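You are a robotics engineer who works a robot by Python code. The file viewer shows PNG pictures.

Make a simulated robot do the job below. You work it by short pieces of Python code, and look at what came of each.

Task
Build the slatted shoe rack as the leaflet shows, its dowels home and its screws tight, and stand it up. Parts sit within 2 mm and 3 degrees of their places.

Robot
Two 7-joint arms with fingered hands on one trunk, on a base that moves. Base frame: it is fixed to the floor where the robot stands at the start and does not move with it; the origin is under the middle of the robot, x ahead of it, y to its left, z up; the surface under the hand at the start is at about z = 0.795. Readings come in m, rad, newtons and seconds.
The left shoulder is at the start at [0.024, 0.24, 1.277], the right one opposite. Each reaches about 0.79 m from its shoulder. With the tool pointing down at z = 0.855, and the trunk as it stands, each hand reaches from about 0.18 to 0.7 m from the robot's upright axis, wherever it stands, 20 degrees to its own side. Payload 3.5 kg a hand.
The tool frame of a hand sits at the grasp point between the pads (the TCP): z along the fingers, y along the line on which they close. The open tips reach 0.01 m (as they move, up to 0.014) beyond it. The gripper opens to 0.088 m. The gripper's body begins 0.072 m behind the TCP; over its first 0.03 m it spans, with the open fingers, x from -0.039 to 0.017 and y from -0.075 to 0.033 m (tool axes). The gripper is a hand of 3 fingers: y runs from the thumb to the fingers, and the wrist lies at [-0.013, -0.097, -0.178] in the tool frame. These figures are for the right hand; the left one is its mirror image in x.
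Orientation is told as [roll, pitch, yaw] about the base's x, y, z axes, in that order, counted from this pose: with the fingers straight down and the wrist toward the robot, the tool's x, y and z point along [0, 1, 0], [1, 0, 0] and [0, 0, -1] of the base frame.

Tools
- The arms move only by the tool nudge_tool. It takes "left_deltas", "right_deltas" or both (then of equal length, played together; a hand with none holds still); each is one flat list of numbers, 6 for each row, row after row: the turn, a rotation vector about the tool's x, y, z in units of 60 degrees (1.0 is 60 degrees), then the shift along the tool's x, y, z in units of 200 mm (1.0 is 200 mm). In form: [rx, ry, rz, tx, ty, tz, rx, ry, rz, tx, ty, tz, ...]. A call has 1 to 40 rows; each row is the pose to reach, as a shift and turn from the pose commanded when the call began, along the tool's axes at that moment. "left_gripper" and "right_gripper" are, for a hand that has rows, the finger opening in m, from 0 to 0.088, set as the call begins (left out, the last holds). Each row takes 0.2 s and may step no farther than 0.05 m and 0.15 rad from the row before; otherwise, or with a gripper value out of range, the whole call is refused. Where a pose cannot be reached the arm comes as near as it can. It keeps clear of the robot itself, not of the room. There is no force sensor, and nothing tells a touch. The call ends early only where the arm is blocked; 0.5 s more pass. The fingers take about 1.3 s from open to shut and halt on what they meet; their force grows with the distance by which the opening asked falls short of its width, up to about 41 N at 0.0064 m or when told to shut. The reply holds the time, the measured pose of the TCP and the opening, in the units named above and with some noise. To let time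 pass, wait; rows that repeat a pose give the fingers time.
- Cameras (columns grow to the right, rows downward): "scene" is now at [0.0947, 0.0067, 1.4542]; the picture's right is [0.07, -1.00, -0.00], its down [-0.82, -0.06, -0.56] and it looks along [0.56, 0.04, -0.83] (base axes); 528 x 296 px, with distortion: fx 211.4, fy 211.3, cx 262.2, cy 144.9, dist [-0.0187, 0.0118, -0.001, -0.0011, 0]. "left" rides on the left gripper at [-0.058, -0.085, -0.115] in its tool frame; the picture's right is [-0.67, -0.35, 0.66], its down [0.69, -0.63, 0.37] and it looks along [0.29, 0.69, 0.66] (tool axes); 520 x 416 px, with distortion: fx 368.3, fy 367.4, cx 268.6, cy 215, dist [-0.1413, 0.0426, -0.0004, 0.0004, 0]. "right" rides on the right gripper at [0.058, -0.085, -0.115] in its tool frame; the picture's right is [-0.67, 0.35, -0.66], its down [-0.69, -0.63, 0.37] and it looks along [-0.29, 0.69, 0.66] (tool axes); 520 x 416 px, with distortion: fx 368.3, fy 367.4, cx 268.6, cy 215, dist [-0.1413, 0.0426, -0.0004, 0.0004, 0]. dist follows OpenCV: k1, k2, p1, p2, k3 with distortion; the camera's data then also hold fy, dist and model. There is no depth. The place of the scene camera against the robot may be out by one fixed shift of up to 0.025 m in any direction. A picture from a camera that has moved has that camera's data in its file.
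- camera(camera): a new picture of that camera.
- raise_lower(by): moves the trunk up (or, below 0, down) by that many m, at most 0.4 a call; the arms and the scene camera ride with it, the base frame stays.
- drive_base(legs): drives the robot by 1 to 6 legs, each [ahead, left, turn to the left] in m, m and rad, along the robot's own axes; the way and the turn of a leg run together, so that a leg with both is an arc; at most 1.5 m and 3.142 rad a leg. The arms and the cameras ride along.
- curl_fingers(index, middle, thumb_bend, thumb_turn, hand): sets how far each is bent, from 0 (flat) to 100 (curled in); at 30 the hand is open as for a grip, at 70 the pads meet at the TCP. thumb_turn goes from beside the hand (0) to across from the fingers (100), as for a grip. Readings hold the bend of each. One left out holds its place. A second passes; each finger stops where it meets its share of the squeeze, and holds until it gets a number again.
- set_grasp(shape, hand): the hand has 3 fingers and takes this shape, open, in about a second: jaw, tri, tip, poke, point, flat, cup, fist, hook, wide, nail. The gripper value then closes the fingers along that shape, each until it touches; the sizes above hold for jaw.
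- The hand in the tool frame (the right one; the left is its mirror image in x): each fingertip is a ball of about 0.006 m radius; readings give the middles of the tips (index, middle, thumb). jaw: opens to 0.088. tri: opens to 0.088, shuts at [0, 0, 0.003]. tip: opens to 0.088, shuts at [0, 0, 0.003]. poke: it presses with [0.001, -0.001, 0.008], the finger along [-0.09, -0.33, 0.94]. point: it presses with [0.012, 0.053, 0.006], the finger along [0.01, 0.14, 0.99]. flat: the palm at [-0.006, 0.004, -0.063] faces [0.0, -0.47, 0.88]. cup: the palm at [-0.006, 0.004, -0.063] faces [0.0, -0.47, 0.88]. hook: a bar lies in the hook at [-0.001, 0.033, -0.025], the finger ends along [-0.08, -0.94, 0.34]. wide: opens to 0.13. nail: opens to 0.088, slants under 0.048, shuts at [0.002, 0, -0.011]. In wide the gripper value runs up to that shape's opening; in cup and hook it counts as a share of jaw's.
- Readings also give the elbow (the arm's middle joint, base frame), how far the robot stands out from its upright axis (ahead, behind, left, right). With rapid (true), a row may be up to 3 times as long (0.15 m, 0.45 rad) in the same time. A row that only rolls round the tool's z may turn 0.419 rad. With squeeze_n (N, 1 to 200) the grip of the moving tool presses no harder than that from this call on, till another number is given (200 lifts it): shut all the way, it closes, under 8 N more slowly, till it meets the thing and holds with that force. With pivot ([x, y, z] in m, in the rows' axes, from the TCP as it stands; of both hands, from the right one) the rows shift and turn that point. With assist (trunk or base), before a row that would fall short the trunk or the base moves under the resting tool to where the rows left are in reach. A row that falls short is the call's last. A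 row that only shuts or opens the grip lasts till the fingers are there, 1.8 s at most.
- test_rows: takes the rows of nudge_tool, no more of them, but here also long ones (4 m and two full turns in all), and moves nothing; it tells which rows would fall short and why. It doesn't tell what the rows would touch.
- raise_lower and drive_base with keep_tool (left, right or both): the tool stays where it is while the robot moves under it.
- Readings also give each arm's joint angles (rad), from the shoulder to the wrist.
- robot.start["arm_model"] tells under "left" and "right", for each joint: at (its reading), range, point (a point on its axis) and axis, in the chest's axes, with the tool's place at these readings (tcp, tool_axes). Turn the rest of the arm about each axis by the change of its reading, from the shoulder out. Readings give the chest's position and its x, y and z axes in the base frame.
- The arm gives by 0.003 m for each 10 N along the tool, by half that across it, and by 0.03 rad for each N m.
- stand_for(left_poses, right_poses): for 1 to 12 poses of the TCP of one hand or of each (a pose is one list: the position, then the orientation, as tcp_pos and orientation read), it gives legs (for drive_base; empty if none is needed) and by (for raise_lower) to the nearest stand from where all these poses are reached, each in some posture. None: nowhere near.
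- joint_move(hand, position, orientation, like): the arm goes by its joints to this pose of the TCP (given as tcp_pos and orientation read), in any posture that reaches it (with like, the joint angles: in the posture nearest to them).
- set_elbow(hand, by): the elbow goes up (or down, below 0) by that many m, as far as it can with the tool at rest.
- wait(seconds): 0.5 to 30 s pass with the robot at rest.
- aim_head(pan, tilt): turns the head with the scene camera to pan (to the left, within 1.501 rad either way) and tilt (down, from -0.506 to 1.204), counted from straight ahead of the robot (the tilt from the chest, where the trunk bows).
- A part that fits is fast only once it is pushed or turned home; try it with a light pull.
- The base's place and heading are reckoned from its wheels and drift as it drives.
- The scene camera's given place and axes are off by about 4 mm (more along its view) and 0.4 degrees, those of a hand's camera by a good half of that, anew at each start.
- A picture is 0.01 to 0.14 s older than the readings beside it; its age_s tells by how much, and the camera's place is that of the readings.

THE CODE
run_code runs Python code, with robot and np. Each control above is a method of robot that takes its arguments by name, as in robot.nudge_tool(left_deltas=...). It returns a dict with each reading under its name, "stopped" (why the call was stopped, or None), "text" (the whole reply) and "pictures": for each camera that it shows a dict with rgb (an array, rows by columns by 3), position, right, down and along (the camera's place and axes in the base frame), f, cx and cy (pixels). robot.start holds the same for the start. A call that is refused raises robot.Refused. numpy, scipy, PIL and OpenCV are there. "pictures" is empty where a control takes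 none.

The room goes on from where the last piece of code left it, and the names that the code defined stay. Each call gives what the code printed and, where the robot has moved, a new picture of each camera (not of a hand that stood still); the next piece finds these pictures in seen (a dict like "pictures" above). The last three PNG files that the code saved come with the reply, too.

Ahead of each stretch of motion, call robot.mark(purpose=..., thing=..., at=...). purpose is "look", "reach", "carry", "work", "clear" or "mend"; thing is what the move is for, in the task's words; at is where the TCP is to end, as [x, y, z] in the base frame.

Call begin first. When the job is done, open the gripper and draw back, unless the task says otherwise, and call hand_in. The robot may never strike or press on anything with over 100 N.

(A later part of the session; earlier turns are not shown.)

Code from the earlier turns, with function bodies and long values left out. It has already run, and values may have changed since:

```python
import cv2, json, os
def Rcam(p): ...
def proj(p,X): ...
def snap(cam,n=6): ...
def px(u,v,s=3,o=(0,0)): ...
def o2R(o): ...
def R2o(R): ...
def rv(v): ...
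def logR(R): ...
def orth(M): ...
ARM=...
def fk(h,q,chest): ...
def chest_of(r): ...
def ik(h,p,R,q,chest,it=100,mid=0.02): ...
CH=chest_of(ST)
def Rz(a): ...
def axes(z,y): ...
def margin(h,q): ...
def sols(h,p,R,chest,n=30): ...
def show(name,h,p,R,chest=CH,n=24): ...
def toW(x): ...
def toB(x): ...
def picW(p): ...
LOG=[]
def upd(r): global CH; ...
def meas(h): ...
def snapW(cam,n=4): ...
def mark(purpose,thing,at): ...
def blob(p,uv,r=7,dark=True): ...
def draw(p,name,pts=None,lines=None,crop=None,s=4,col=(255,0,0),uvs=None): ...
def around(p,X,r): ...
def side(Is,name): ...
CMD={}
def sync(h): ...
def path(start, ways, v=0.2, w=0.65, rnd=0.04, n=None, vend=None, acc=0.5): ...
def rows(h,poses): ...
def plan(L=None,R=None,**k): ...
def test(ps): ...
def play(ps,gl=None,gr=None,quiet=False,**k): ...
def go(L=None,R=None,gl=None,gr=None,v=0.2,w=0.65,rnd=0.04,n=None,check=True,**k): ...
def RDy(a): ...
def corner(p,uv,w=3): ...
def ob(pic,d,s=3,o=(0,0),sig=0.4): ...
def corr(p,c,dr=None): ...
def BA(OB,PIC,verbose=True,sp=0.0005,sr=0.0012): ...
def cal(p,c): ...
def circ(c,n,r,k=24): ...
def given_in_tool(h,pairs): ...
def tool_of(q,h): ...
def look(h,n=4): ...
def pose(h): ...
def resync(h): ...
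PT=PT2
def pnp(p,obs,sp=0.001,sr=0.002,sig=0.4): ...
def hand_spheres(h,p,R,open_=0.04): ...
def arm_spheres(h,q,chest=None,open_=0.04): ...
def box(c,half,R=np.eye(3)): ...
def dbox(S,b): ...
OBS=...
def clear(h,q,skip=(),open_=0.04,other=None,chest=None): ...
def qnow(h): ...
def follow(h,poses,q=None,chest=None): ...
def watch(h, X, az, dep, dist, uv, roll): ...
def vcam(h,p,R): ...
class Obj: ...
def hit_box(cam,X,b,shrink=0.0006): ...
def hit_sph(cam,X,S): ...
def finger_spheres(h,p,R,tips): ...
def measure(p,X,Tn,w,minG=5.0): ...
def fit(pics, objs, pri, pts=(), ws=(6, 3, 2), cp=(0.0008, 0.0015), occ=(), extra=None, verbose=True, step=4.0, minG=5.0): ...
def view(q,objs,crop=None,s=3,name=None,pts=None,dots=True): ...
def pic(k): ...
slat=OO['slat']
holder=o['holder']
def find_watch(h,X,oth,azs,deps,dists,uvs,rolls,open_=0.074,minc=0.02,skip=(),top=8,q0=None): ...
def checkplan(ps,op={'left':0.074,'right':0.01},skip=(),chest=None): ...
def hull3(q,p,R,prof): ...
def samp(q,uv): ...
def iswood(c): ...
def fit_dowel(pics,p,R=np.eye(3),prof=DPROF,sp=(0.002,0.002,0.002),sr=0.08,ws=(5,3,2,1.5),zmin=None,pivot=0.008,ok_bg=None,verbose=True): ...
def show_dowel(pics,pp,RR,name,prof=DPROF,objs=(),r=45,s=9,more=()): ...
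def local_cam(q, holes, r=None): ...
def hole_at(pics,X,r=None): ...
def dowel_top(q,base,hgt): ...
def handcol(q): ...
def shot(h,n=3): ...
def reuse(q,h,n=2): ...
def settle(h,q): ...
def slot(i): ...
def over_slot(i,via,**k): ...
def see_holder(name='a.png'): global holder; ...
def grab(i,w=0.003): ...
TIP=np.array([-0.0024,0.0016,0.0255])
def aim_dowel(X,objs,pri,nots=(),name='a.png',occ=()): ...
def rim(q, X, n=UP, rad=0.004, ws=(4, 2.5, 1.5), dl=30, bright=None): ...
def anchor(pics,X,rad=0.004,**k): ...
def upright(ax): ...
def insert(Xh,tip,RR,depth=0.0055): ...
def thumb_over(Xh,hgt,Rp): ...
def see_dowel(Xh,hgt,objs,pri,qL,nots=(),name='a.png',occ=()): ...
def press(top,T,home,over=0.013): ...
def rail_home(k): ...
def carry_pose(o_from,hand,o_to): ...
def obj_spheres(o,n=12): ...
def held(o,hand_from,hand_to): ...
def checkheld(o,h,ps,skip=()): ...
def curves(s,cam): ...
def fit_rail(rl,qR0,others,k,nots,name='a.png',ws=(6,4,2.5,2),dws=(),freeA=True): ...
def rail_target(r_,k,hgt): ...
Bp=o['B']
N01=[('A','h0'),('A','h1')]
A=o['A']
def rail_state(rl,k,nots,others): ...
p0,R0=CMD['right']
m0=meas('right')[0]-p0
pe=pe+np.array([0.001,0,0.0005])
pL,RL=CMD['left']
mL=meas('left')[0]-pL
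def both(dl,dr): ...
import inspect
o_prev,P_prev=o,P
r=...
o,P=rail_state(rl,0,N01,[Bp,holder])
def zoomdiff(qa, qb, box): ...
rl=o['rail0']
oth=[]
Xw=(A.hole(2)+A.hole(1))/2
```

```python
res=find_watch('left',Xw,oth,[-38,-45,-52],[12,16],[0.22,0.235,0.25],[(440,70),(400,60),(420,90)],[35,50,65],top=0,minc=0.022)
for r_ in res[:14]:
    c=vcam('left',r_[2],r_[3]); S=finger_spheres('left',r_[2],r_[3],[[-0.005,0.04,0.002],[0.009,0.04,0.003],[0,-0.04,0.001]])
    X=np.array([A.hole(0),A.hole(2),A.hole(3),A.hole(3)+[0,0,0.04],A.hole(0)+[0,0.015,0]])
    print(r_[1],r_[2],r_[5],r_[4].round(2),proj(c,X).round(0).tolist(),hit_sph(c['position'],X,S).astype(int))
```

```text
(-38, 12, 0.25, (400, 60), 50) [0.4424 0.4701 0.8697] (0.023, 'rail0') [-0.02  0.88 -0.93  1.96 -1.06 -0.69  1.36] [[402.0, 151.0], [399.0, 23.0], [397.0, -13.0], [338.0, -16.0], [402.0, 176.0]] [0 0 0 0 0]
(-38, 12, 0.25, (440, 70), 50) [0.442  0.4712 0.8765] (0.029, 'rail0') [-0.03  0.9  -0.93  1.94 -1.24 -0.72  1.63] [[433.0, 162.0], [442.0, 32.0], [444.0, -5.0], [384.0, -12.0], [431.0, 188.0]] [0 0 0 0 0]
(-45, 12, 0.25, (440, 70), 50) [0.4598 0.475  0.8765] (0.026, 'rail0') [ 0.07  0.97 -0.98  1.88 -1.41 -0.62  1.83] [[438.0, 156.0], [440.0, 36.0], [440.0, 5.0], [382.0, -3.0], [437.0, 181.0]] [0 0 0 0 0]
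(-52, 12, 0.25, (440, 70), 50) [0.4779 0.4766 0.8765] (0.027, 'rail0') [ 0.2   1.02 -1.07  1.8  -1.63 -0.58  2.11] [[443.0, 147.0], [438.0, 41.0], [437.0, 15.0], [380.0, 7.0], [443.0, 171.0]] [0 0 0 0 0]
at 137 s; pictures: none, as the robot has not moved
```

```python
res=find_watch('left',Xw,oth,[-38,-45,-52,-60],[12,16,20],[0.22,0.235,0.25,0.27],[(470,110),(480,130),(440,110)],[20,35,50,65],top=0,minc=0.02)
for r_ in res[:24]:
    c=vcam('left',r_[2],r_[3]); S=finger_spheres('left',r_[2],r_[3],[[-0.005,0.04,0.002],[0.009,0.04,0.003],[0,-0.04,0.001]])
    X=np.array([A.hole(0),A.hole(2),A.hole(3),A.hole(3)+[0,0,0.04]])
    print(r_[1],r_[2],r_[5],r_[4].round(2),proj(c,X).round(0).tolist(),hit_sph(c['position'],X,S).astype(int))
```

```text
(-38, 16, 0.27, (440, 110), 65) [0.4242 0.4503 0.9116] (0.025, 'rail0') [ 0.01  0.98 -1.    2.09 -1.21 -0.69  1.27] [[464.0, 190.0], [430.0, 78.0], [420.0, 48.0], [366.0, 56.0]] [0 0 0 0]
(-38, 12, 0.27, (440, 110), 65) [0.419  0.4544 0.9029] (0.033, 'rail0') [ 0.    0.98 -1.04  2.02 -1.41 -0.76  1.51] [[459.0, 191.0], [432.0, 78.0], [423.0, 48.0], [370.0, 56.0]] [0 0 0 0]
(-38, 16, 0.27, (470, 110), 65) [0.4244 0.4551 0.9166] (0.029, 'rail0') [-0.01  0.99 -0.99  2.07 -1.33 -0.72  1.49] [[487.0, 194.0], [462.0, 76.0], [455.0, 45.0], [399.0, 49.0]] [0 0 0 0]
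(-38, 16, 0.27, (440, 110), 50) [0.4289 0.4644 0.8944] (0.029, 'rail0') [-0.02  0.98 -0.94  2.05 -1.18 -0.63  1.5 ] [[442.0, 193.0], [439.0, 76.0], [437.0, 44.0], [383.0, 37.0]] [0 0 0 0]
(-38, 16, 0.27, (470, 110), 50) [0.4294 0.4701 0.8983] (0.035, 'rail0') [-0.04  0.99 -0.93  2.03 -1.29 -0.67  1.71] [[464.0, 195.0], [472.0, 75.0], [473.0, 41.0], [418.0, 31.0]] [0 0 0 0]
(-38, 12, 0.27, (440, 110), 50) [0.4246 0.4677 0.8854] (0.036, 'rail0') [-0.02  0.98 -0.99  1.97 -1.39 -0.71  1.76] [[437.0, 193.0], [441.0, 76.0], [441.0, 44.0], [387.0, 38.0]] [0 0 0 0]
(-38, 16, 0.27, (480, 130), 65) [0.4225 0.4492 0.919 ] (0.029, 'rail0') [ 0.01  1.01 -1.02  2.06 -1.41 -0.71  1.59] [[496.0, 215.0], [473.0, 97.0], [465.0, 65.0], [410.0, 68.0]] [0 0 0 0]
(-38, 12, 0.27, (470, 110), 65) [0.4189 0.4594 0.9077] (0.037, 'rail0') [-0.    0.99 -1.04  2.   -1.49 -0.82  1.7 ] [[482.0, 194.0], [464.0, 76.0], [458.0, 45.0], [402.0, 49.0]] [0 0 0 0]
(-38, 20, 0.27, (470, 110), 50) [0.4344 0.4662 0.9071] (0.028, 'rail0') [-0.04  0.99 -0.89  2.1  -1.04 -0.62  1.43] [[469.0, 196.0], [470.0, 74.0], [469.0, 40.0], [415.0, 30.0]] [0 0 0 0]
(-38, 12, 0.27, (480, 130), 65) [0.4168 0.4536 0.9102] (0.038, 'rail0') [ 0.02  1.   -1.08  1.99 -1.56 -0.83  1.79] [[491.0, 215.0], [475.0, 96.0], [469.0, 65.0], [413.0, 69.0]] [0 0 0 0]
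(-38, 20, 0.27, (440, 110), 50) [0.4337 0.4607 0.903 ] (0.022, 'rail0') [-0.    0.99 -0.91  2.11 -0.9  -0.61  1.23] [[446.0, 194.0], [437.0, 76.0], [433.0, 43.0], [380.0, 36.0]] [0 0 0 0]
(-45, 12, 0.27, (440, 110), 65) [0.4349 0.4612 0.9029] (0.027, 'rail0') [ 0.11  1.05 -1.1   1.96 -1.58 -0.7   1.74] [[462.0, 184.0], [431.0, 82.0], [423.0, 56.0], [370.0, 64.0]] [0 0 0 0]
(-38, 16, 0.27, (480, 130), 50) [0.4284 0.4647 0.902 ] (0.032, 'rail0') [-0.02  1.   -0.96  2.02 -1.39 -0.68  1.83] [[473.0, 215.0], [482.0, 95.0], [484.0, 62.0], [429.0, 51.0]] [0 0 0 0]
(-38, 20, 0.27, (470, 110), 35) [0.4342 0.4783 0.8862] (0.041, 'B') [-0.07  0.97 -0.83  2.05 -0.99 -0.56  1.61] [[446.0, 193.0], [480.0, 75.0], [489.0, 40.0], [439.0, 15.0]] [0 0 0 0]
(-38, 20, 0.27, (480, 130), 50) [0.4335 0.4606 0.9106] (0.024, 'rail0') [-0.02  1.   -0.9   2.08 -1.16 -0.59  1.55] [[477.0, 216.0], [480.0, 95.0], [480.0, 61.0], [426.0, 49.0]] [0 0 0 0]
(-38, 20, 0.27, (480, 130), 35) [0.4344 0.4735 0.8908] (0.039, 'rail0') [-0.07  0.98 -0.84  2.03 -1.12 -0.54  1.76] [[454.0, 213.0], [490.0, 95.0], [500.0, 61.0], [450.0, 36.0]] [0 0 0 0]
(-38, 16, 0.27, (440, 110), 35) [0.4298 0.4749 0.8743] (0.029, 'B') [-0.05  0.97 -0.88  1.99 -1.16 -0.55  1.72] [[420.0, 191.0], [448.0, 76.0], [455.0, 43.0], [405.0, 23.0]] [0 0 0 0]
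(-38, 12, 0.27, (470, 110), 50) [0.4249 0.4736 0.8891] (0.042, 'B') [-0.02  0.98 -1.    1.95 -1.46 -0.78  1.94] [[459.0, 194.0], [474.0, 75.0], [477.0, 42.0], [421.0, 32.0]] [0 0 0 0]
(-38, 20, 0.27, (440, 110), 35) [0.4335 0.4721 0.8833] (0.033, 'rail0') [-0.04  0.98 -0.85  2.06 -0.85 -0.54  1.42] [[424.0, 193.0], [446.0, 75.0], [452.0, 42.0], [402.0, 21.0]] [0 0 0 0]
(-45, 20, 0.27, (470, 110), 50) [0.4516 0.471  0.9071] (0.025, 'rail0') [ 0.04  1.05 -0.89  2.03 -1.25 -0.46  1.64] [[475.0, 191.0], [467.0, 78.0], [465.0, 48.0], [412.0, 38.0]] [0 0 0 0]
(-38, 20, 0.25, (470, 110), 35) [0.449  0.4668 0.8794] (0.027, 'rail0') [-0.02  0.91 -0.84  2.   -0.95 -0.55  1.56] [[443.0, 201.0], [480.0, 72.0], [490.0, 35.0], [436.0, 8.0]] [0 0 0 0]
(-38, 16, 0.25, (440, 110), 35) [0.445  0.4631 0.8688] (0.023, 'rail0') [-0.01  0.91 -0.88  1.95 -1.12 -0.54  1.66] [[418.0, 198.0], [449.0, 74.0], [456.0, 39.0], [402.0, 16.0]] [0 0 0 0]
(-45, 20, 0.27, (470, 110), 35) [0.4529 0.483  0.8862] (0.041, 'B') [-0.    1.01 -0.81  1.97 -1.2  -0.37  1.79] [[453.0, 189.0], [476.0, 78.0], [482.0, 47.0], [433.0, 23.0]] [0 0 0 0]
(-45, 16, 0.27, (470, 110), 65) [0.4403 0.4612 0.9166] (0.022, 'rail0') [ 0.1   1.07 -1.04  2.01 -1.52 -0.64  1.73] [[491.0, 187.0], [461.0, 81.0], [453.0, 53.0], [398.0, 57.0]] [0 0 0 0]
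at 137 s; pictures: none, as the robot has not moved
```

```python
pw,Rw=watch('left',Xw,-38,12,0.27,(440,110),50)
mark('clear','first rail',pw)
pl0=np.array([0.4797,0.3735,0.958]); 
r=play({'left':path(CMD['left'],[(pl0,RL)],n=3),'right':path(CMD['right'],[(np.array([0.4931,0.3821,1.108]),R0)],n=3)},quiet=True)
r=play({'left':[CMD['left']]},gl=0.08,quiet=True)
ps=plan(L=[(pl0+[-0.045,0,-0.003],RL),(pw,Rw)],rnd=0.02,v=0.16)
checkplan(ps,op={'left':0.08,'right':0.016})
```

```text
["left joints allow a turn about the tool's z of: [4.887, -1.92]", "right joints allow a turn about the tool's z of: [1.396, -2.443]"]
["left joints allow a turn about the tool's z of: [4.712, -1.92]"]
left ik err 0.0001 max dq [0.05 0.02 0.03 0.03 0.03 0.03 0.15] end [-0.02  0.98 -1.01  1.99 -1.37 -0.73  1.74] [(10, 'ra'), (13, 'ra'), (26, 'ra'), (26, 'ra'), (25, 'ra'), (23, 'ra'), (21, 'ra'), (19, 'ra'), (21, 'ra'), (27, 'ra'), (31, 'ra'), (33, 'ra')]
every row is in reach
at 141 s; pictures: scene, right, left
```

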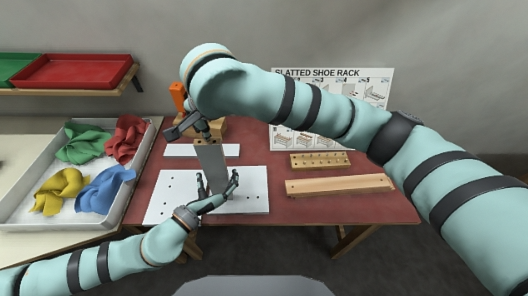

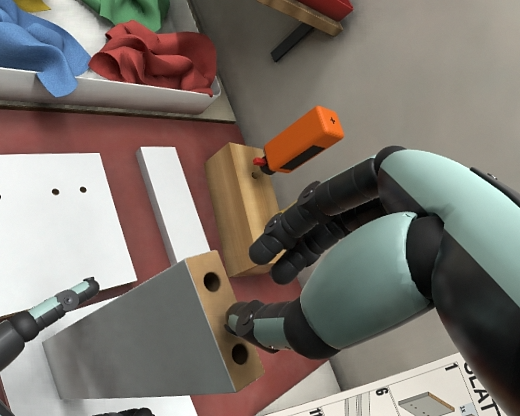

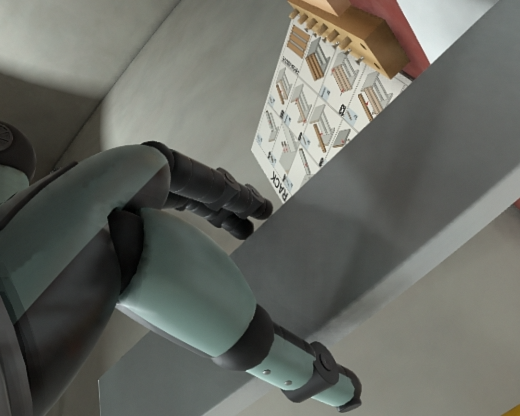

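```python
r=play(ps)
qL=shot('left',4); qR=shot('right',3); qS=look('scene',3); qS['cam']='scene'; qS['cp']=(0.004,0.005)
qS['S']=np.concatenate([arm_spheres(h,qnow(h),open_=0.06) for h in('left','right')])
for q in (qL,qR,qS): q['not']=set(N01)
qL['cp']=(0.003,0.005); qR['cp']=(0.003,0.005)
o,P=fit([qL,qR,qS],[A,Bp,holder,rl],{'rail0':[.002,.002,.003,.01,.01,.01,0,0,0]},ws=(10,6,3,2),minG=3); r_=o['rail0']
print('holes mm',[((r_.hole(j)-A.hole(j))*1e3).round(1) for j in(0,1)],'rot',logR(r_.R@rail_home(0).R.T))
view(P[0],o,s=2,name='a.png'); cr=around(P[0],A.W([-0.036,0.046,0.009]),65)
side([draw(P[0],None,crop=cr,s=7),view(P[0],o,crop=cr,s=7)],'b.png')
```

```text
left n 12 at [0.4237 0.4702 0.887 ] err mm [-0.9  2.4  1.6] rot [-0.005  0.002  0.005] grip 0.0799 q [-0.02  0.99 -1.01  2.   -1.36 -0.74  1.74]
["left joints allow a turn about the tool's z of: [2.967, -2.094]"]
n 997 rms px 0.27
  rail0 p [0.4816 0.3731 0.9527] z-axis [-0.9993 -0.0367  0.0046] x-axis [ 0.0367 -0.9993 -0.0026] dim [ 57.8 279.9  17.9] | d [ 1.1 -0.6 -0.8  2.2  6.4 -9.7] sd [0.2 0.1 0.3 0.7 1.2 2.  0.  0.  0. ]
  cam left [ 1.8 -1.9  1.6 -1.  -1.4  2.2]
  cam right [ 2.1  1.8  1.5  1.7 -4.1  4.9]
  cam scene [-2.1 -1.4  4.8 -1.1  2.9 -3.8]
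holes mm [array([ 0.3, -0.2,  0.4]), array([ 0.4, -0.2,  0.3])] rot [0.0025 0.0047 0.0036]
at 144 s; pictures: scene, left, a.png, b.png
```

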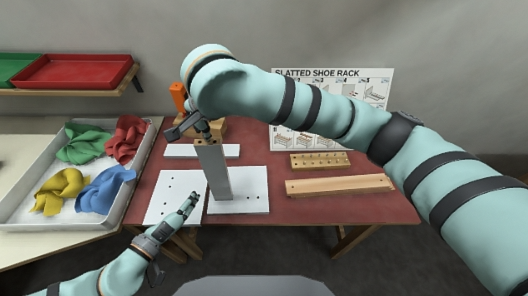

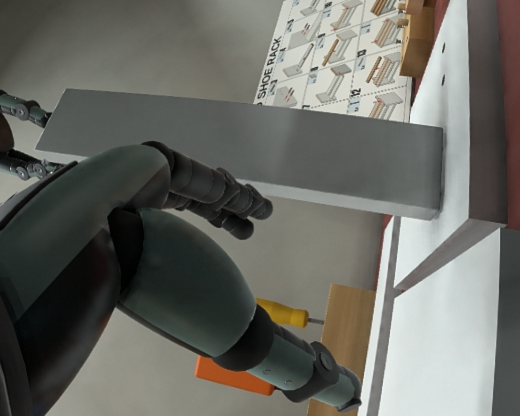

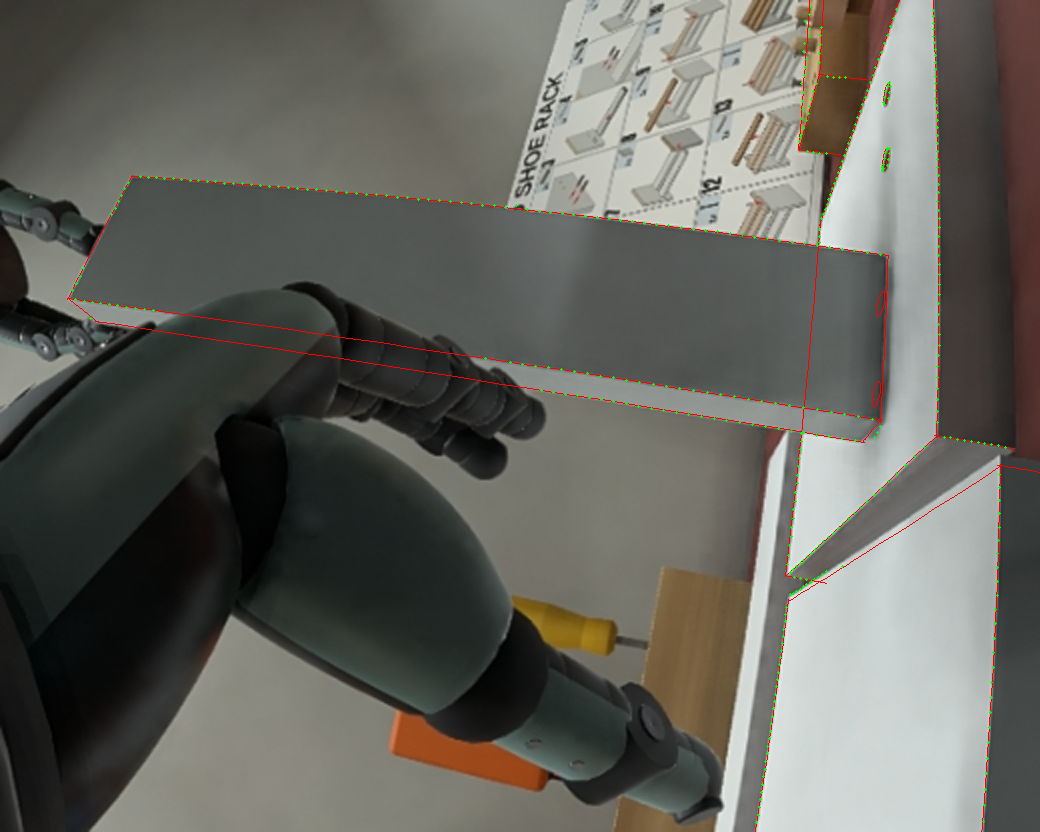

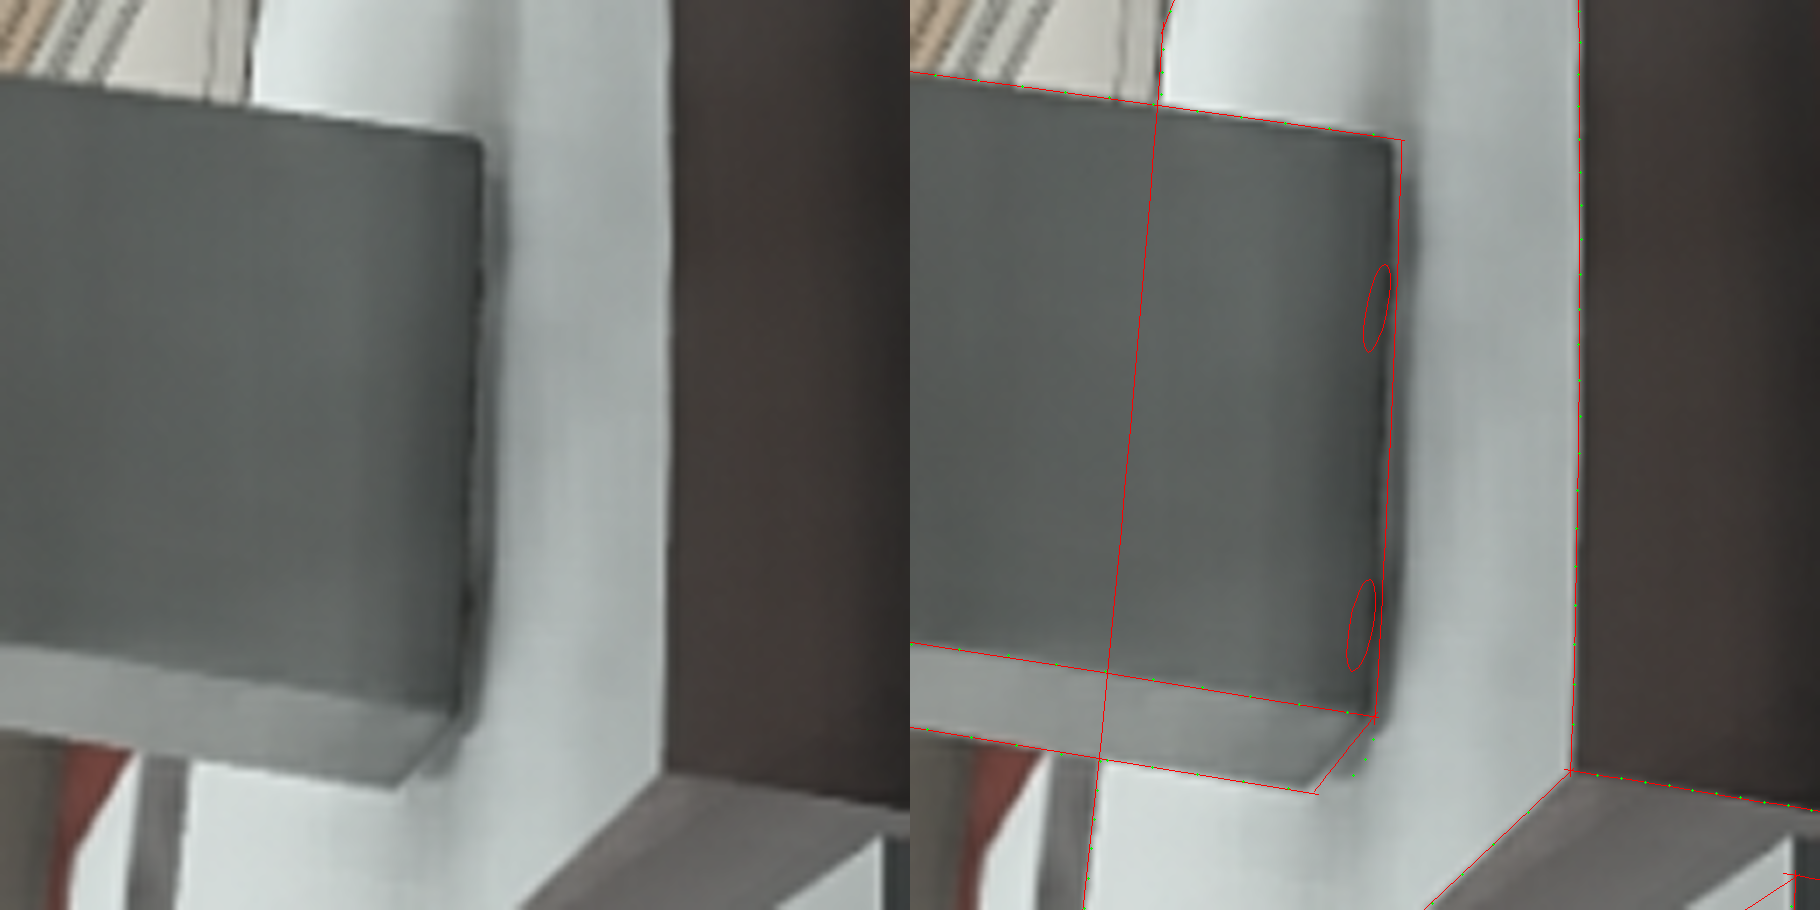

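```python
q=shot('left',8); 
for a in('position','right','down','along'): q[a]=P[0][a]
side([draw(q,None,crop=(420,110,520,240),s=8),draw(q,None,crop=(330,270,430,400),s=8)],'a.png')
# profile over the foot's front face, in height above A's top at the face plane
def prof(q,o,xs,face,zs):
    out=[]
    for z in zs:
        X=np.array([o.W([x,0,0])+face for x in xs]); X[:,2]=A.p[2]+0.009+z
        out.append(samp(q,proj(q,X)).mean())
    return np.array(out)
zs=np.arange(0.006,-0.0061,-0.0005)
for xs in (np.linspace(-0.025,-0.012,8),np.linspace(-0.008,0.008,8),np.linspace(0.012,0.025,8)):
    Xb=r_.W([0,-0.14,0.009]); 
    out=[]
    for z in zs:
        X=np.array([r_.W([x,-0.14,0.009]) for x in xs]); X[:,2]=A.p[2]+0.009+z; out.append(samp(q,proj(q,X)).mean())
    print(np.round(out).astype(int))
print((zs*1e3).round(1)); print(q['position'],A)
```

```text
[ 84  82  80  79  77  75  72  69  65  63  69  75  83 101 128 150 161 169 174 177 179 181 183 184 185]
[ 79  77  75  74  72  70  68  65  62  68  81  88  93 107 127 142 152 156 158 160 163 166 168 169 170]
[ 83  80  79  78  77  74  72  68  65  70  87  95  99 108 125 143 156 162 166 169 171 171 171 170 170]
[ 6.   5.5  5.   4.5  4.   3.5  3.   2.5  2.   1.5  1.   0.5 -0.  -0.5 -1.  -1.5 -2.  -2.5 -3.  -3.5 -4.  -4.5 -5.  -5.5 -6. ]
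[0.2717 0.4872 0.8693] A p [0.518  0.3288 0.8033] z-axis [0. 0. 1.] x-axis [0.9995 0.0331 0.    ] dim [170. 190.  18.]
at 144 s; pictures: a.png
```

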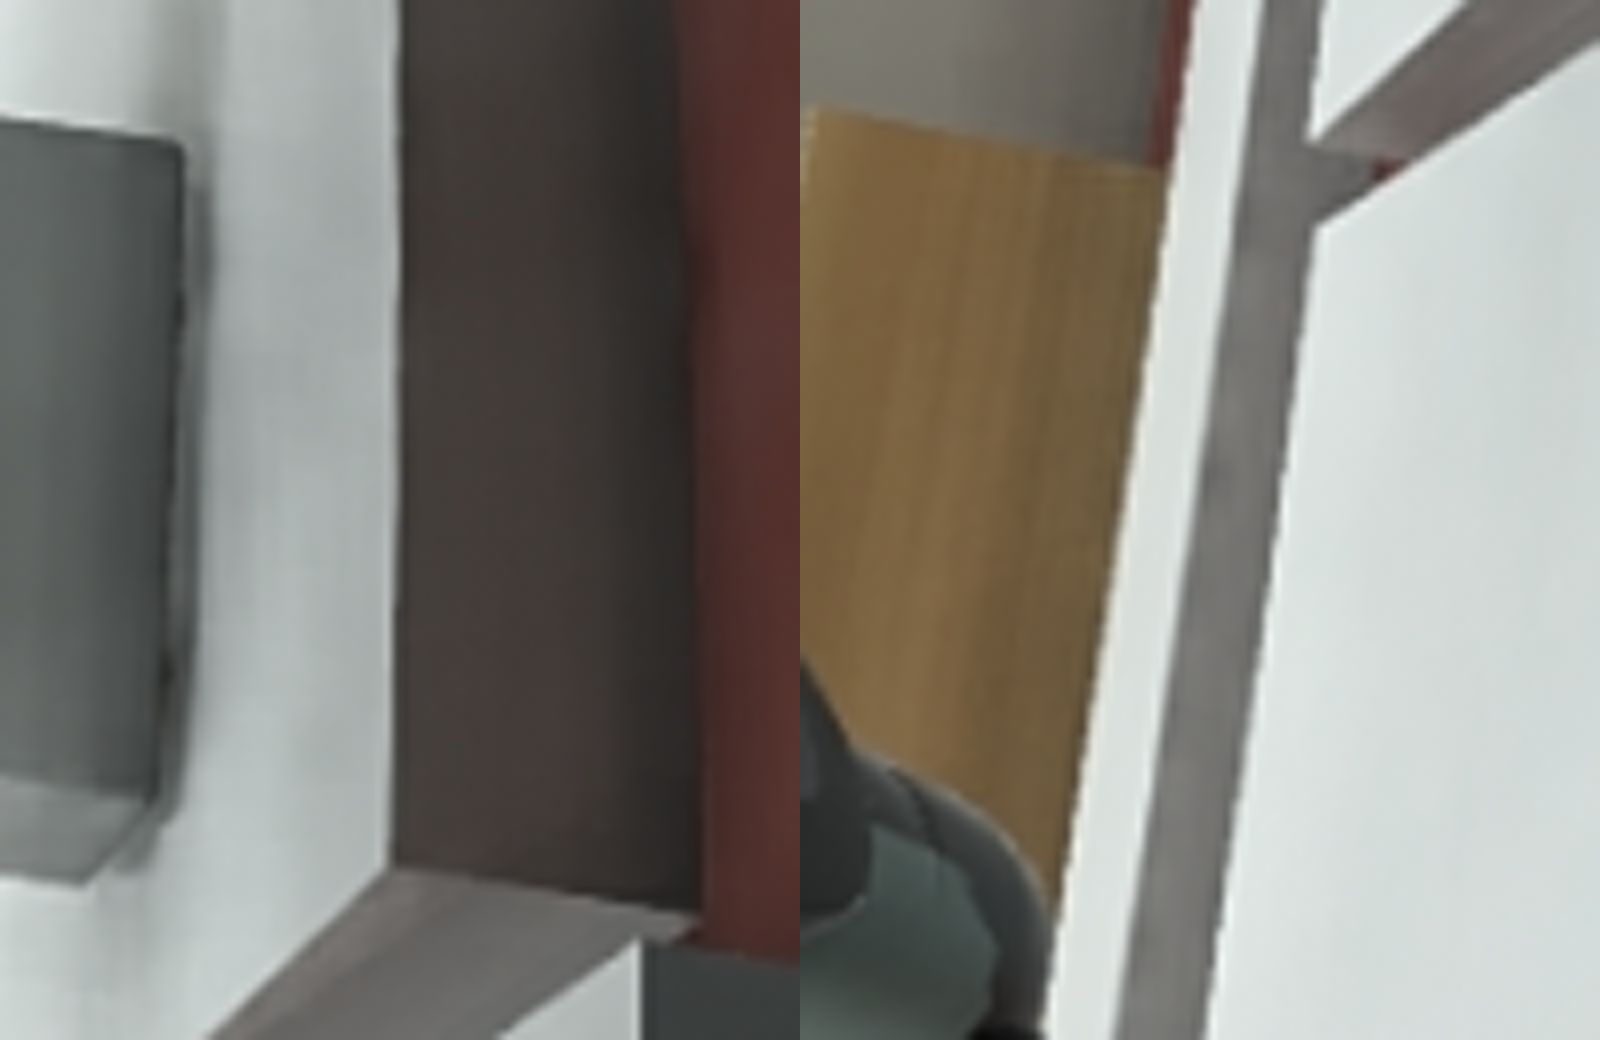

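```python
rl0=r_.copy(); OBS['rail0']=rl0.box(); settle('left',P[0]); settle('right',P[1]); qLw=P[0]
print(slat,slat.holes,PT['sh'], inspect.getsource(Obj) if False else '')
H2=np.array([slat.W([0,0.15,0.007]),slat.W([0,-0.15,0.007]),slat.W([0,-0.17,0.007]),A.W([-0.085,-0.095,0.009]),A.W([0.085,-0.095,0.009])])
tips=[[0.005,0.014,0.003],[-0.009,0.014,0.003],[0,-0.015,0.003]]
for yaw in (-30,-10,10):
  for p_ in ([0.52,0.2,1.06],[0.52,0.1,1.03],[0.5,0.1,1.05],[0.5,0.0,1.03],[0.45,0.05,1.0],[0.46,0.15,1.04]):
    c=vcam('right',p_,RDy(yaw)); S=finger_spheres('right',np.array(p_),RDy(yaw),tips)
    print(yaw,p_,proj(c,H2).round(0).tolist(),hit_sph(c['position'],H2,S).astype(int))
```

```text
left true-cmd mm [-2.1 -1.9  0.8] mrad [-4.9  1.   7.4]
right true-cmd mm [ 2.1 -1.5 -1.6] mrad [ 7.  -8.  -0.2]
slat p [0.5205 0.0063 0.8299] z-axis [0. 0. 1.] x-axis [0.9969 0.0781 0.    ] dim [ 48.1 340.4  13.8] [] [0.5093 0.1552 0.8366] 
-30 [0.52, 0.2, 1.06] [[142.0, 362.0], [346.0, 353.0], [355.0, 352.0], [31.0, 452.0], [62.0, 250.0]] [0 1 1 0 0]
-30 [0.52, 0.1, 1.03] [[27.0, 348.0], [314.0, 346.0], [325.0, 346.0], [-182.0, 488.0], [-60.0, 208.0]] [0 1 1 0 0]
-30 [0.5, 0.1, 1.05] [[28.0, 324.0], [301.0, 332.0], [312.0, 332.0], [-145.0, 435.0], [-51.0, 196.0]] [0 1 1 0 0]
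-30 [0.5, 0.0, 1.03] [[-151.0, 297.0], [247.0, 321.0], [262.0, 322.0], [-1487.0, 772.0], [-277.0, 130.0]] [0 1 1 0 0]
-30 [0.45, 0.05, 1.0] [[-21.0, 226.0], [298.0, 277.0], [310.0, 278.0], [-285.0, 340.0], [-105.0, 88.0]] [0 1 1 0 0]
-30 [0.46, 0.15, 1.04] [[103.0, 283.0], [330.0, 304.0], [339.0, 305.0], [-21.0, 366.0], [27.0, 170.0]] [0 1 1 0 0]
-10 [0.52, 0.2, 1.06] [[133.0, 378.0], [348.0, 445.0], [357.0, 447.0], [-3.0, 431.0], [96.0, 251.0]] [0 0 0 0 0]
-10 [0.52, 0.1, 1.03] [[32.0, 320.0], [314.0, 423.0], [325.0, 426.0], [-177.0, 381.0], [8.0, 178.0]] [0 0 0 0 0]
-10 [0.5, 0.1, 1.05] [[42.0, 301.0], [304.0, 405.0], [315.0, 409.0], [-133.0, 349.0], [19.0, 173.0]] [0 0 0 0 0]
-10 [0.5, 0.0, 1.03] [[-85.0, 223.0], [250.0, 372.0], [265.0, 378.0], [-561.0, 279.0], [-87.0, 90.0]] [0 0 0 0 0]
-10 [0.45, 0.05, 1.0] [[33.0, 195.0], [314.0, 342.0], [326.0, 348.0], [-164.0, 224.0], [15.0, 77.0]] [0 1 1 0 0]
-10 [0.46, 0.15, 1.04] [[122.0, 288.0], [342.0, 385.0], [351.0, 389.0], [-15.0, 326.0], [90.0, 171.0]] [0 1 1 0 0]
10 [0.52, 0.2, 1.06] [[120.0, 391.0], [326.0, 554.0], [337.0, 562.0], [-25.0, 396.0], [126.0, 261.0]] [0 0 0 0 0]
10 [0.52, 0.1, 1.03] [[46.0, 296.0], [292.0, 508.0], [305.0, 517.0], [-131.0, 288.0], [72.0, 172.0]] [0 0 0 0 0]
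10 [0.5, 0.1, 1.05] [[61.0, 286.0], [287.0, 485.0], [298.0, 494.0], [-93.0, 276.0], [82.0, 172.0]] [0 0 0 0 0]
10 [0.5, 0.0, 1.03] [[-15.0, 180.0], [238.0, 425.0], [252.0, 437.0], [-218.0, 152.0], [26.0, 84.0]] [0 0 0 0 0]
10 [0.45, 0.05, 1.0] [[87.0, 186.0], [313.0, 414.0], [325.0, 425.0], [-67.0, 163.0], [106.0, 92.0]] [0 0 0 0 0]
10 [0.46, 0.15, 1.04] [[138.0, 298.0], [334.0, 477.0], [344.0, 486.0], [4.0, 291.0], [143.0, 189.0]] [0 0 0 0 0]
at 144 s; pictures: none, as the robot has not moved
```

```python
allp=[]
def collect(x,name,d=0):
    if isinstance(x,dict) and 'rgb' in x and 'position' in x: allp.append((name,x))
    elif d<3 and isinstance(x,dict):
        for k,v in x.items(): collect(v,name+'.'+str(k),d+1)
    elif d<3 and isinstance(x,(list,tuple)) and len(x)<500:
        for k,v in enumerate(x): collect(v,name+'.'+str(k),d+1)
for k,v in list(globals().items()):
    if k not in('allp','seen') and not k.startswith('__'): collect(v,k)
print(len(allp))
H2=np.array([slat.W([0,0.15,0.007]),slat.W([0,-0.15,0.007])])
for n_,q in allp:
    if 'dist' not in q: continue
    cc=(H2-q['position'])@Rcam(q); uv=proj(q,H2); ok=(cc[:,2]>0.02)&(np.hypot(cc[:,0],cc[:,1])<1.6*cc[:,2])&(uv[:,0]>5)&(uv[:,0]<q['rgb'].shape[1]-5)&(uv[:,1]>5)&(uv[:,1]<q['rgb'].shape[0]-5)
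    if ok[1]: print(n_,q['rgb'].shape[:2],q['position'].round(3),ok.astype(int),uv.round(0).tolist())
qS=look('scene',12); draw(qS,'a.png',crop=(275,160,405,210),s=12,pts=H2)
```

```text
111
P.2 (296, 528) [0.189 0.256 1.445] [1 1] [[292.0, 186.0], [382.0, 180.0]]
S0 (296, 528) [0.095 0.007 1.454] [1 1] [[229.0, 144.0], [313.0, 143.0]]
ST.pictures.scene (296, 528) [0.095 0.007 1.454] [1 1] [[229.0, 144.0], [313.0, 143.0]]
ST.pictures.right (416, 520) [ 0.343 -0.088  1.148] [0 1] [[-133.0, 8.0], [165.0, 247.0]]
LOG.0.pictures.scene (296, 528) [0.095 0.007 1.454] [1 1] [[229.0, 144.0], [313.0, 143.0]]
LOG.0.pictures.right (416, 520) [ 0.343 -0.088  1.148] [0 1] [[-133.0, 8.0], [165.0, 247.0]]
S1 (296, 528) [0.182 0.273 1.462] [1 1] [[297.0, 189.0], [385.0, 182.0]]
S0w (296, 528) [0.092 0.022 1.454] [1 1] [[252.0, 141.0], [338.0, 152.0]]
R0w (416, 520) [ 0.353 -0.032  1.148] [0 1] [[-19.0, 83.0], [212.0, 324.0]]
S2 (296, 528) [0.183 0.273 1.463] [1 1] [[297.0, 189.0], [385.0, 182.0]]
PIC.R0.0 (416, 520) [ 0.353 -0.032  1.148] [0 1] [[-19.0, 83.0], [212.0, 324.0]]
PIC.S0.0 (296, 528) [0.092 0.022 1.454] [1 1] [[252.0, 141.0], [338.0, 152.0]]
PIC.S1.0 (296, 528) [0.182 0.273 1.462] [1 1] [[297.0, 189.0], [385.0, 182.0]]
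S4 (296, 528) [0.186 0.253 1.447] [1 1] [[292.0, 186.0], [381.0, 179.0]]
PS.6 (296, 528) [0.184 0.252 1.448] [1 1] [[292.0, 186.0], [381.0, 179.0]]
PP.6 (296, 528) [0.185 0.252 1.447] [1 1] [[291.0, 186.0], [381.0, 179.0]]
Sn (296, 528) [0.185 0.251 1.448] [1 1] [[291.0, 186.0], [381.0, 179.0]]
P_.2 (296, 528) [0.185 0.253 1.447] [1 1] [[292.0, 186.0], [381.0, 179.0]]
Lf_ (416, 520) [0.498 0.566 0.925] [1 1] [[331.0, 89.0], [297.0, 80.0]]
Lg (416, 520) [0.498 0.566 0.925] [1 1] [[331.0, 89.0], [297.0, 80.0]]
P2.1 (416, 520) [0.498 0.566 0.925] [1 1] [[331.0, 89.0], [298.0, 79.0]]
Lh (416, 520) [0.498 0.566 0.925] [1 1] [[331.0, 89.0], [297.0, 80.0]]
Li (416, 520) [0.498 0.566 0.925] [1 1] [[331.0, 89.0], [297.0, 80.0]]
S_ (296, 528) [0.185 0.254 1.447] [1 1] [[292.0, 186.0], [381.0, 179.0]]
qS (296, 528) [0.184 0.254 1.448] [1 1] [[292.0, 186.0], [381.0, 179.0]]
pics_.1 (296, 528) [0.184 0.253 1.448] [1 1] [[292.0, 186.0], [381.0, 179.0]]
P3.2 (296, 528) [0.186 0.254 1.446] [1 1] [[292.0, 186.0], [381.0, 180.0]]
qS0 (296, 528) [0.184 0.253 1.447] [1 1] [[292.0, 186.0], [381.0, 179.0]]
P_prev.1 (296, 528) [0.181 0.256 1.445] [1 1] [[291.0, 185.0], [381.0, 179.0]]
at 144 s; pictures: a.png
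```

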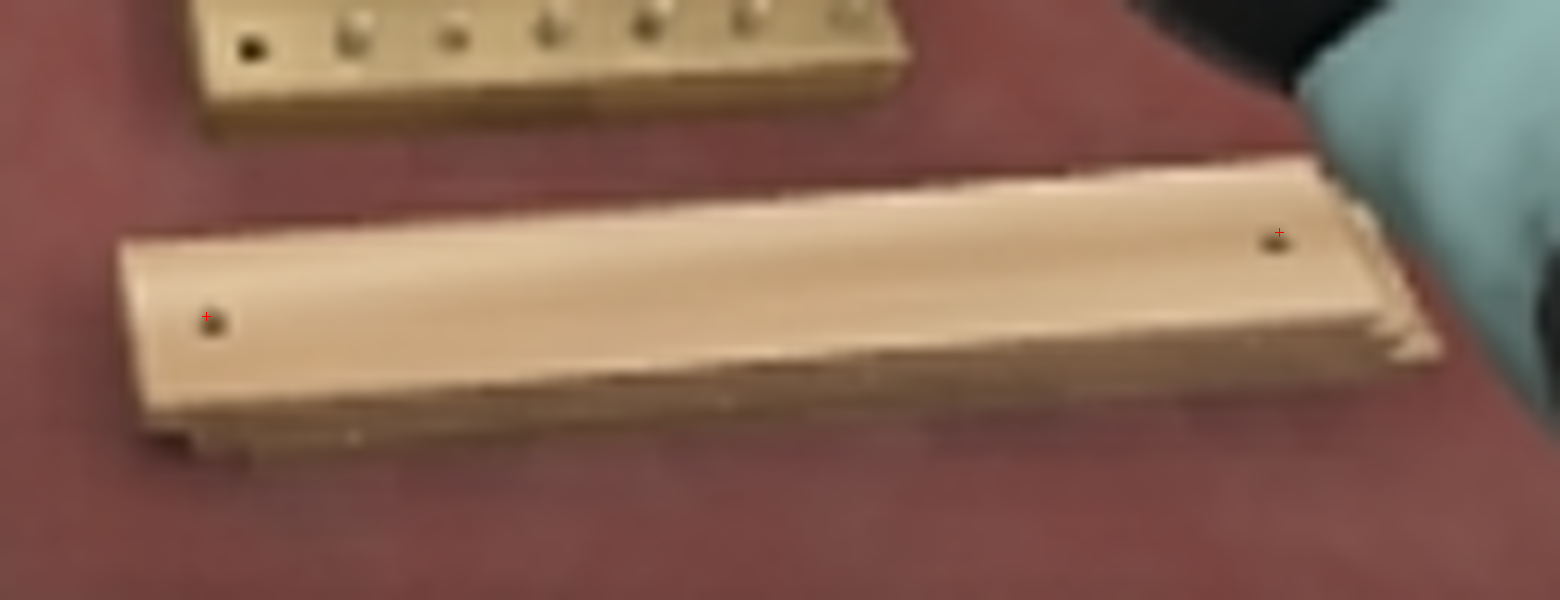

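```python
def Jac(h,q,chest=None):
    pp,RR,pts,axs=fk(h,q,chest or CH); return np.r_[np.cross(axs,pp-pts).T,axs.T]
for r in LOG[-14:]:
    print(r.get('clock'),np.round(r['right_joint angles'],3),r['right_tcp_pos'],np.round(r['left_joint angles'],3),r['left_tcp_pos'],r['chest position'],np.array(r['chest axes'])[0,2],np.array(r['chest axes'])[1,2])
print(Jac('right',qnow('right'))[2].round(3))
print(Jac('left',np.array(LOG[-5]['left_joint angles']))[2].round(3))
q0=np.array(LOG[0]['right_joint angles']); print(q0,Jac('right',q0)[:3].round(3))
```

```text
125.1 [ 1.189  0.222 -0.902  1.808  1.312 -1.96   1.508] [0.5462, 0.3002, 1.1071] [ 0.286  0.864 -1.141  2.07  -1.105 -0.716  0.569] [0.5352, 0.2962, 0.9719] [0.1041, 0.2605, 1.2762] -0.0315 -0.0009
126.5 [ 1.189  0.211 -0.901  1.78   1.311 -1.943  1.485] [0.5448, 0.3013, 1.1069] [ 0.288  0.862 -1.141  2.063 -1.108 -0.714  0.574] [0.5322, 0.294, 0.9731] [0.0972, 0.2598, 1.2762] -0.0266 0.001
127.6 [ 1.243  0.232 -0.946  1.761  1.335 -1.895  1.497] [0.5461, 0.305, 1.1072] [ 0.288  0.862 -1.141  2.065 -1.107 -0.714  0.572] [0.5322, 0.2959, 0.9738] [0.0994, 0.2592, 1.2753] -0.0276 0.0011
128.7 [ 1.225  0.258 -0.941  1.792  1.332 -1.887  1.494] [0.5449, 0.2965, 1.1057] [ 0.288  0.862 -1.141  2.066 -1.107 -0.714  0.572] [0.5323, 0.2956, 0.9739] [0.0994, 0.2588, 1.2753] -0.0278 0.0014
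129.6 [ 1.236  0.244 -0.942  1.773  1.337 -1.89   1.496] [0.5467, 0.3012, 1.1064] [ 0.288  0.862 -1.141  2.066 -1.107 -0.714  0.571] [0.5325, 0.2961, 0.9737] [0.0997, 0.2598, 1.2765] -0.028 0.0005
130.3 [ 1.236  0.243 -0.944  1.773  1.333 -1.892  1.496] [0.5458, 0.3017, 1.1061] [ 0.286  0.862 -1.138  2.066 -1.108 -0.716  0.576] [0.5328, 0.2964, 0.9732] [0.0996, 0.2602, 1.2765] -0.0278 0.0002
131.6 [ 1.232  0.244 -0.946  1.775  1.328 -1.888  1.494] [0.5459, 0.3014, 1.1059] [ 0.281  0.853 -1.138  2.049 -1.143 -0.714  0.604] [0.5327, 0.295, 0.9713] [0.0973, 0.2598, 1.2753] -0.0271 0.0006
132.6 [ 1.23   0.246 -0.946  1.775  1.326 -1.885  1.491] [0.5452, 0.2992, 1.1053] [ 0.278  0.848 -1.14   2.032 -1.175 -0.71   0.632] [0.5332, 0.2961, 0.967] [0.0982, 0.259, 1.2762] -0.0265 0.0011
133.9 [ 1.229  0.244 -0.948  1.773  1.323 -1.883  1.491] [0.5456, 0.3017, 1.1039] [ 0.276  0.841 -1.141  2.018 -1.197 -0.709  0.649] [0.5327, 0.2954, 0.9637] [0.0975, 0.2589, 1.276] -0.0263 0.0006
135.7 [ 1.227  0.248 -0.948  1.777  1.321 -1.881  1.489] [0.545, 0.3013, 1.1036] [ 0.274  0.84  -1.141  2.011 -1.208 -0.707  0.66 ] [0.532, 0.296, 0.9622] [0.0973, 0.2588, 1.276] -0.0262 0.0007
137.2 [ 1.227  0.246 -0.949  1.775  1.319 -1.881  1.489] [0.5456, 0.3007, 1.104] [ 0.274  0.836 -1.143  1.998 -1.229 -0.705  0.679] [0.5338, 0.2948, 0.96] [0.097, 0.2588, 1.276] -0.026 0.0008
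138.3 [ 1.237  0.253 -0.946  1.789  1.325 -1.89   1.503] [0.5503, 0.3007, 1.1071] [ 0.272  0.843 -1.14   2.03  -1.175 -0.703  0.62 ] [0.5346, 0.2953, 0.9621] [0.1024, 0.2617, 1.2759] -0.0308 -0.0007
140.9 [ 1.237  0.253 -0.948  1.794  1.325 -1.894  1.508] [0.5506, 0.301, 1.1068] [ 0.269  0.841 -1.143  2.032 -1.168 -0.707  0.609] [0.5326, 0.2959, 0.9606] [0.1043, 0.2618, 1.2755] -0.0321 -0.0011
143.6 [ 1.234  0.253 -0.948  1.792  1.321 -1.89   1.504] [0.5508, 0.301, 1.1066] [-0.021  0.991 -1.007  2.005 -1.363 -0.745  1.742] [0.4931, 0.3968, 0.887] [0.1049, 0.2624, 1.2766] -0.0314 -0.0014
[ 0.379 -0.02   0.345  0.138 -0.072  0.017  0.008]
[ 0.366 -0.101  0.306  0.343 -0.128 -0.116 -0.029]
[ 0.361 -0.091 -0.129  2.183  0.71  -2.381  1.03 ] [[ 0.222  0.053  0.062 -0.032 -0.032  0.08   0.01 ]
 [ 0.122 -0.353 -0.309 -0.017  0.181  0.163  0.03 ]
 [ 0.391 -0.047 -0.015  0.29  -0.005  0.054  0.008]]
at 144 s; pictures: none, as the robot has not moved
```

```python
print(rl0.holes,[rl0.hole(j) for j in range(4)])
def tipsfor(h,op):
    s=1 if h=='right' else -1; g=op/2+0.006
    return [[0.005*s,g,0.003],[-0.009*s,g,0.003],[0,-g-0.0005,0.003]]
def fullS(h,p,R,op,q=None):
    S=[finger_spheres(h,p,R,tipsfor(h,op))]; Hs=hand_spheres(h,p,R,op); loc=(Hs[:,:3]-p)@R; S.append(Hs[loc[:,2]<-0.095])
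    if q is not None: S.append(arm_spheres(h,q)[-12:])
    return np.concatenate(S)
def sdist(a,b): return (np.linalg.norm(a[:,None,:3]-b[None,:,:3],axis=2)-a[:,None,3]-b[None,:,3]).min()
def tilted(yaw,side_,fwd=0): # side_>0: the hand's body leans to the left (+v); fwd>0: it leans away from the robot
    return rv(np.radians([-side_,fwd,0]))@RDy(yaw)
TB=np.array([0,-0.0145,0.003])
def thumbpose(X,R): return X+[0,0,0.006]-R@TB,R
tops=sorted([rl0.W([x,0.14,0]) for x in(-0.016,0.016)],key=lambda a:-a[1]); print(tops)
out=[]
for yr in (0,15,30,45):
 for tr in (0,8,15):
  pr,Rr=thumbpose(tops[1],tilted(yr,-tr)); qr,er=ik('right',pr,Rr,qnow('right'),CH,60)
  if er>1e-3: continue
  Sr=fullS('right',pr,Rr,0.016,qr)
  for yl in (-90,-60,-45,-30,-15,0,20,45):
   for tl in (0,8,15,22):
    pl,Rl=thumbpose(tops[0],tilted(yl,tl)); ql,el=ik('left',pl,Rl,np.array([0.7,0.6,-0.6,2.2,0.9,-1.9,0.]),CH,80)
    if el>1e-3: continue
    out.append((sdist(Sr,fullS('left',pl,Rl,0.016,ql))-0.0003*(tr+tl),sdist(Sr,fullS('left',pl,Rl,0.016,ql)),yr,tr,yl,tl,margin('left',ql),ql.round(2),margin('right',qr)))
out.sort(key=lambda a:-a[0])
for a in out[:20]: print(np.round(a[1],3),a[2:])
print(ARM['left']['rng'])
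```

```text
[([-0.016, 0, 0], [0, -1, 0], 0.004), ([0.016, 0, 0], [0, -1, 0], 0.004), ([-0.016, 0, 0], [0, 1, 0], 0.004), ([0.016, 0, 0], [0, 1, 0], 0.004)] [array([0.4803, 0.3894, 0.8128]), array([0.4815, 0.3574, 0.8127]), array([0.4816, 0.3887, 1.0926]), array([0.4828, 0.3567, 1.0926])]
[array([0.4816, 0.3887, 1.0927]), array([0.4828, 0.3567, 1.0926])]
-0.002 (45, 15, 20, 15, np.float64(0.029999999999999805), array([ 0.52, -0.37,  0.01,  2.25,  0.79, -2.83,  1.55]), np.float64(0.5762883164021004))
-0.005 (30, 15, 20, 15, np.float64(0.029999999999999805), array([ 0.52, -0.37,  0.01,  2.25,  0.79, -2.83,  1.55]), np.float64(0.5527794078028307))
-0.009 (45, 8, 20, 15, np.float64(0.029999999999999805), array([ 0.52, -0.37,  0.01,  2.25,  0.79, -2.83,  1.55]), np.float64(0.6197333742115472))
-0.01 (45, 15, 20, 8, np.float64(0.03173992577855961), array([ 0.52, -0.37, -0.07,  2.23,  0.65, -2.81,  1.48]), np.float64(0.5762883164021004))
-0.009 (0, 8, -45, 22, np.float64(0.34126591172907217), array([ 0.45,  0.41, -0.08,  2.17,  1.62, -1.86,  0.67]), np.float64(0.5989226517401516))
-0.007 (0, 15, -45, 22, np.float64(0.34126591172907217), array([ 0.45,  0.41, -0.08,  2.17,  1.62, -1.86,  0.67]), np.float64(0.5938297591873811))
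-0.009 (0, 8, -60, 22, np.float64(0.4204724499313768), array([ 0.47,  0.5 , -0.11,  2.09,  1.79, -1.75,  0.37]), np.float64(0.5989226517401516))
-0.014 (0, 8, -60, 8, np.float64(0.4045359510176696), array([ 0.6 ,  0.49, -0.2 ,  2.11,  1.77, -2.01,  0.58]), np.float64(0.5989226517401516))
-0.012 (0, 0, -60, 22, np.float64(0.4204724499313768), array([ 0.47,  0.5 , -0.11,  2.09,  1.79, -1.75,  0.37]), np.float64(0.4791795537398915))
-0.014 (0, 15, -60, 0, np.float64(0.40925092938445484), array([ 0.67,  0.49, -0.27,  2.1 ,  1.79, -2.17,  0.7 ]), np.float64(0.5938297591873811))
-0.012 (0, 8, -60, 15, np.float64(0.4086966005832968), array([ 0.53,  0.5 , -0.15,  2.1 ,  1.77, -1.88,  0.47]), np.float64(0.5989226517401516))
-0.012 (0, 0, -45, 22, np.float64(0.34126591172907217), array([ 0.45,  0.41, -0.08,  2.17,  1.62, -1.86,  0.67]), np.float64(0.4791795537398915))
-0.01 (0, 15, -45, 15, np.float64(0.3327345497220233), array([ 0.51,  0.41, -0.12,  2.18,  1.61, -2.  ,  0.76]), np.float64(0.5938297591873811))
-0.008 (0, 15, -30, 22, np.float64(0.27675686365068186), array([ 0.44,  0.34, -0.08,  2.24,  1.48, -2.01,  0.98]), np.float64(0.5938297591873811))
-0.008 (0, 15, -60, 22, np.float64(0.4204724499313768), array([ 0.47,  0.5 , -0.11,  2.09,  1.79, -1.75,  0.37]), np.float64(0.5938297591873811))
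-0.015 (0, 0, -60, 15, np.float64(0.4086966005832968), array([ 0.53,  0.5 , -0.15,  2.1 ,  1.77, -1.88,  0.47]), np.float64(0.4791795537398915))
-0.013 (0, 8, -45, 15, np.float64(0.3327345497220233), array([ 0.51,  0.41, -0.12,  2.18,  1.61, -2.  ,  0.76]), np.float64(0.5989226517401516))
-0.017 (0, 8, -60, 0, np.float64(0.40925092938445484), array([ 0.67,  0.49, -0.27,  2.1 ,  1.79, -2.17,  0.7 ]), np.float64(0.5989226517401516))
-0.011 (0, 15, -60, 15, np.float64(0.4086966005832968), array([ 0.53,  0.5 , -0.15,  2.1 ,  1.77, -1.88,  0.47]), np.float64(0.5938297591873811))
-0.011 (45, 15, 0, 15, np.float64(0.0539820252677532), array([ 0.5 , -0.14, -0.02,  2.29,  1.24, -2.81,  1.53]), np.float64(0.5762883164021004))
[[-1.1519  2.9671]
 [-0.4014  2.5656]
 [-2.5656  2.5656]
 [ 0.0349  2.5133]
 [-2.8623  2.8623]
 [-2.8623  2.8623]
 [-3.002   3.002 ]]
at 144 s; pictures: none, as the robot has not moved
```

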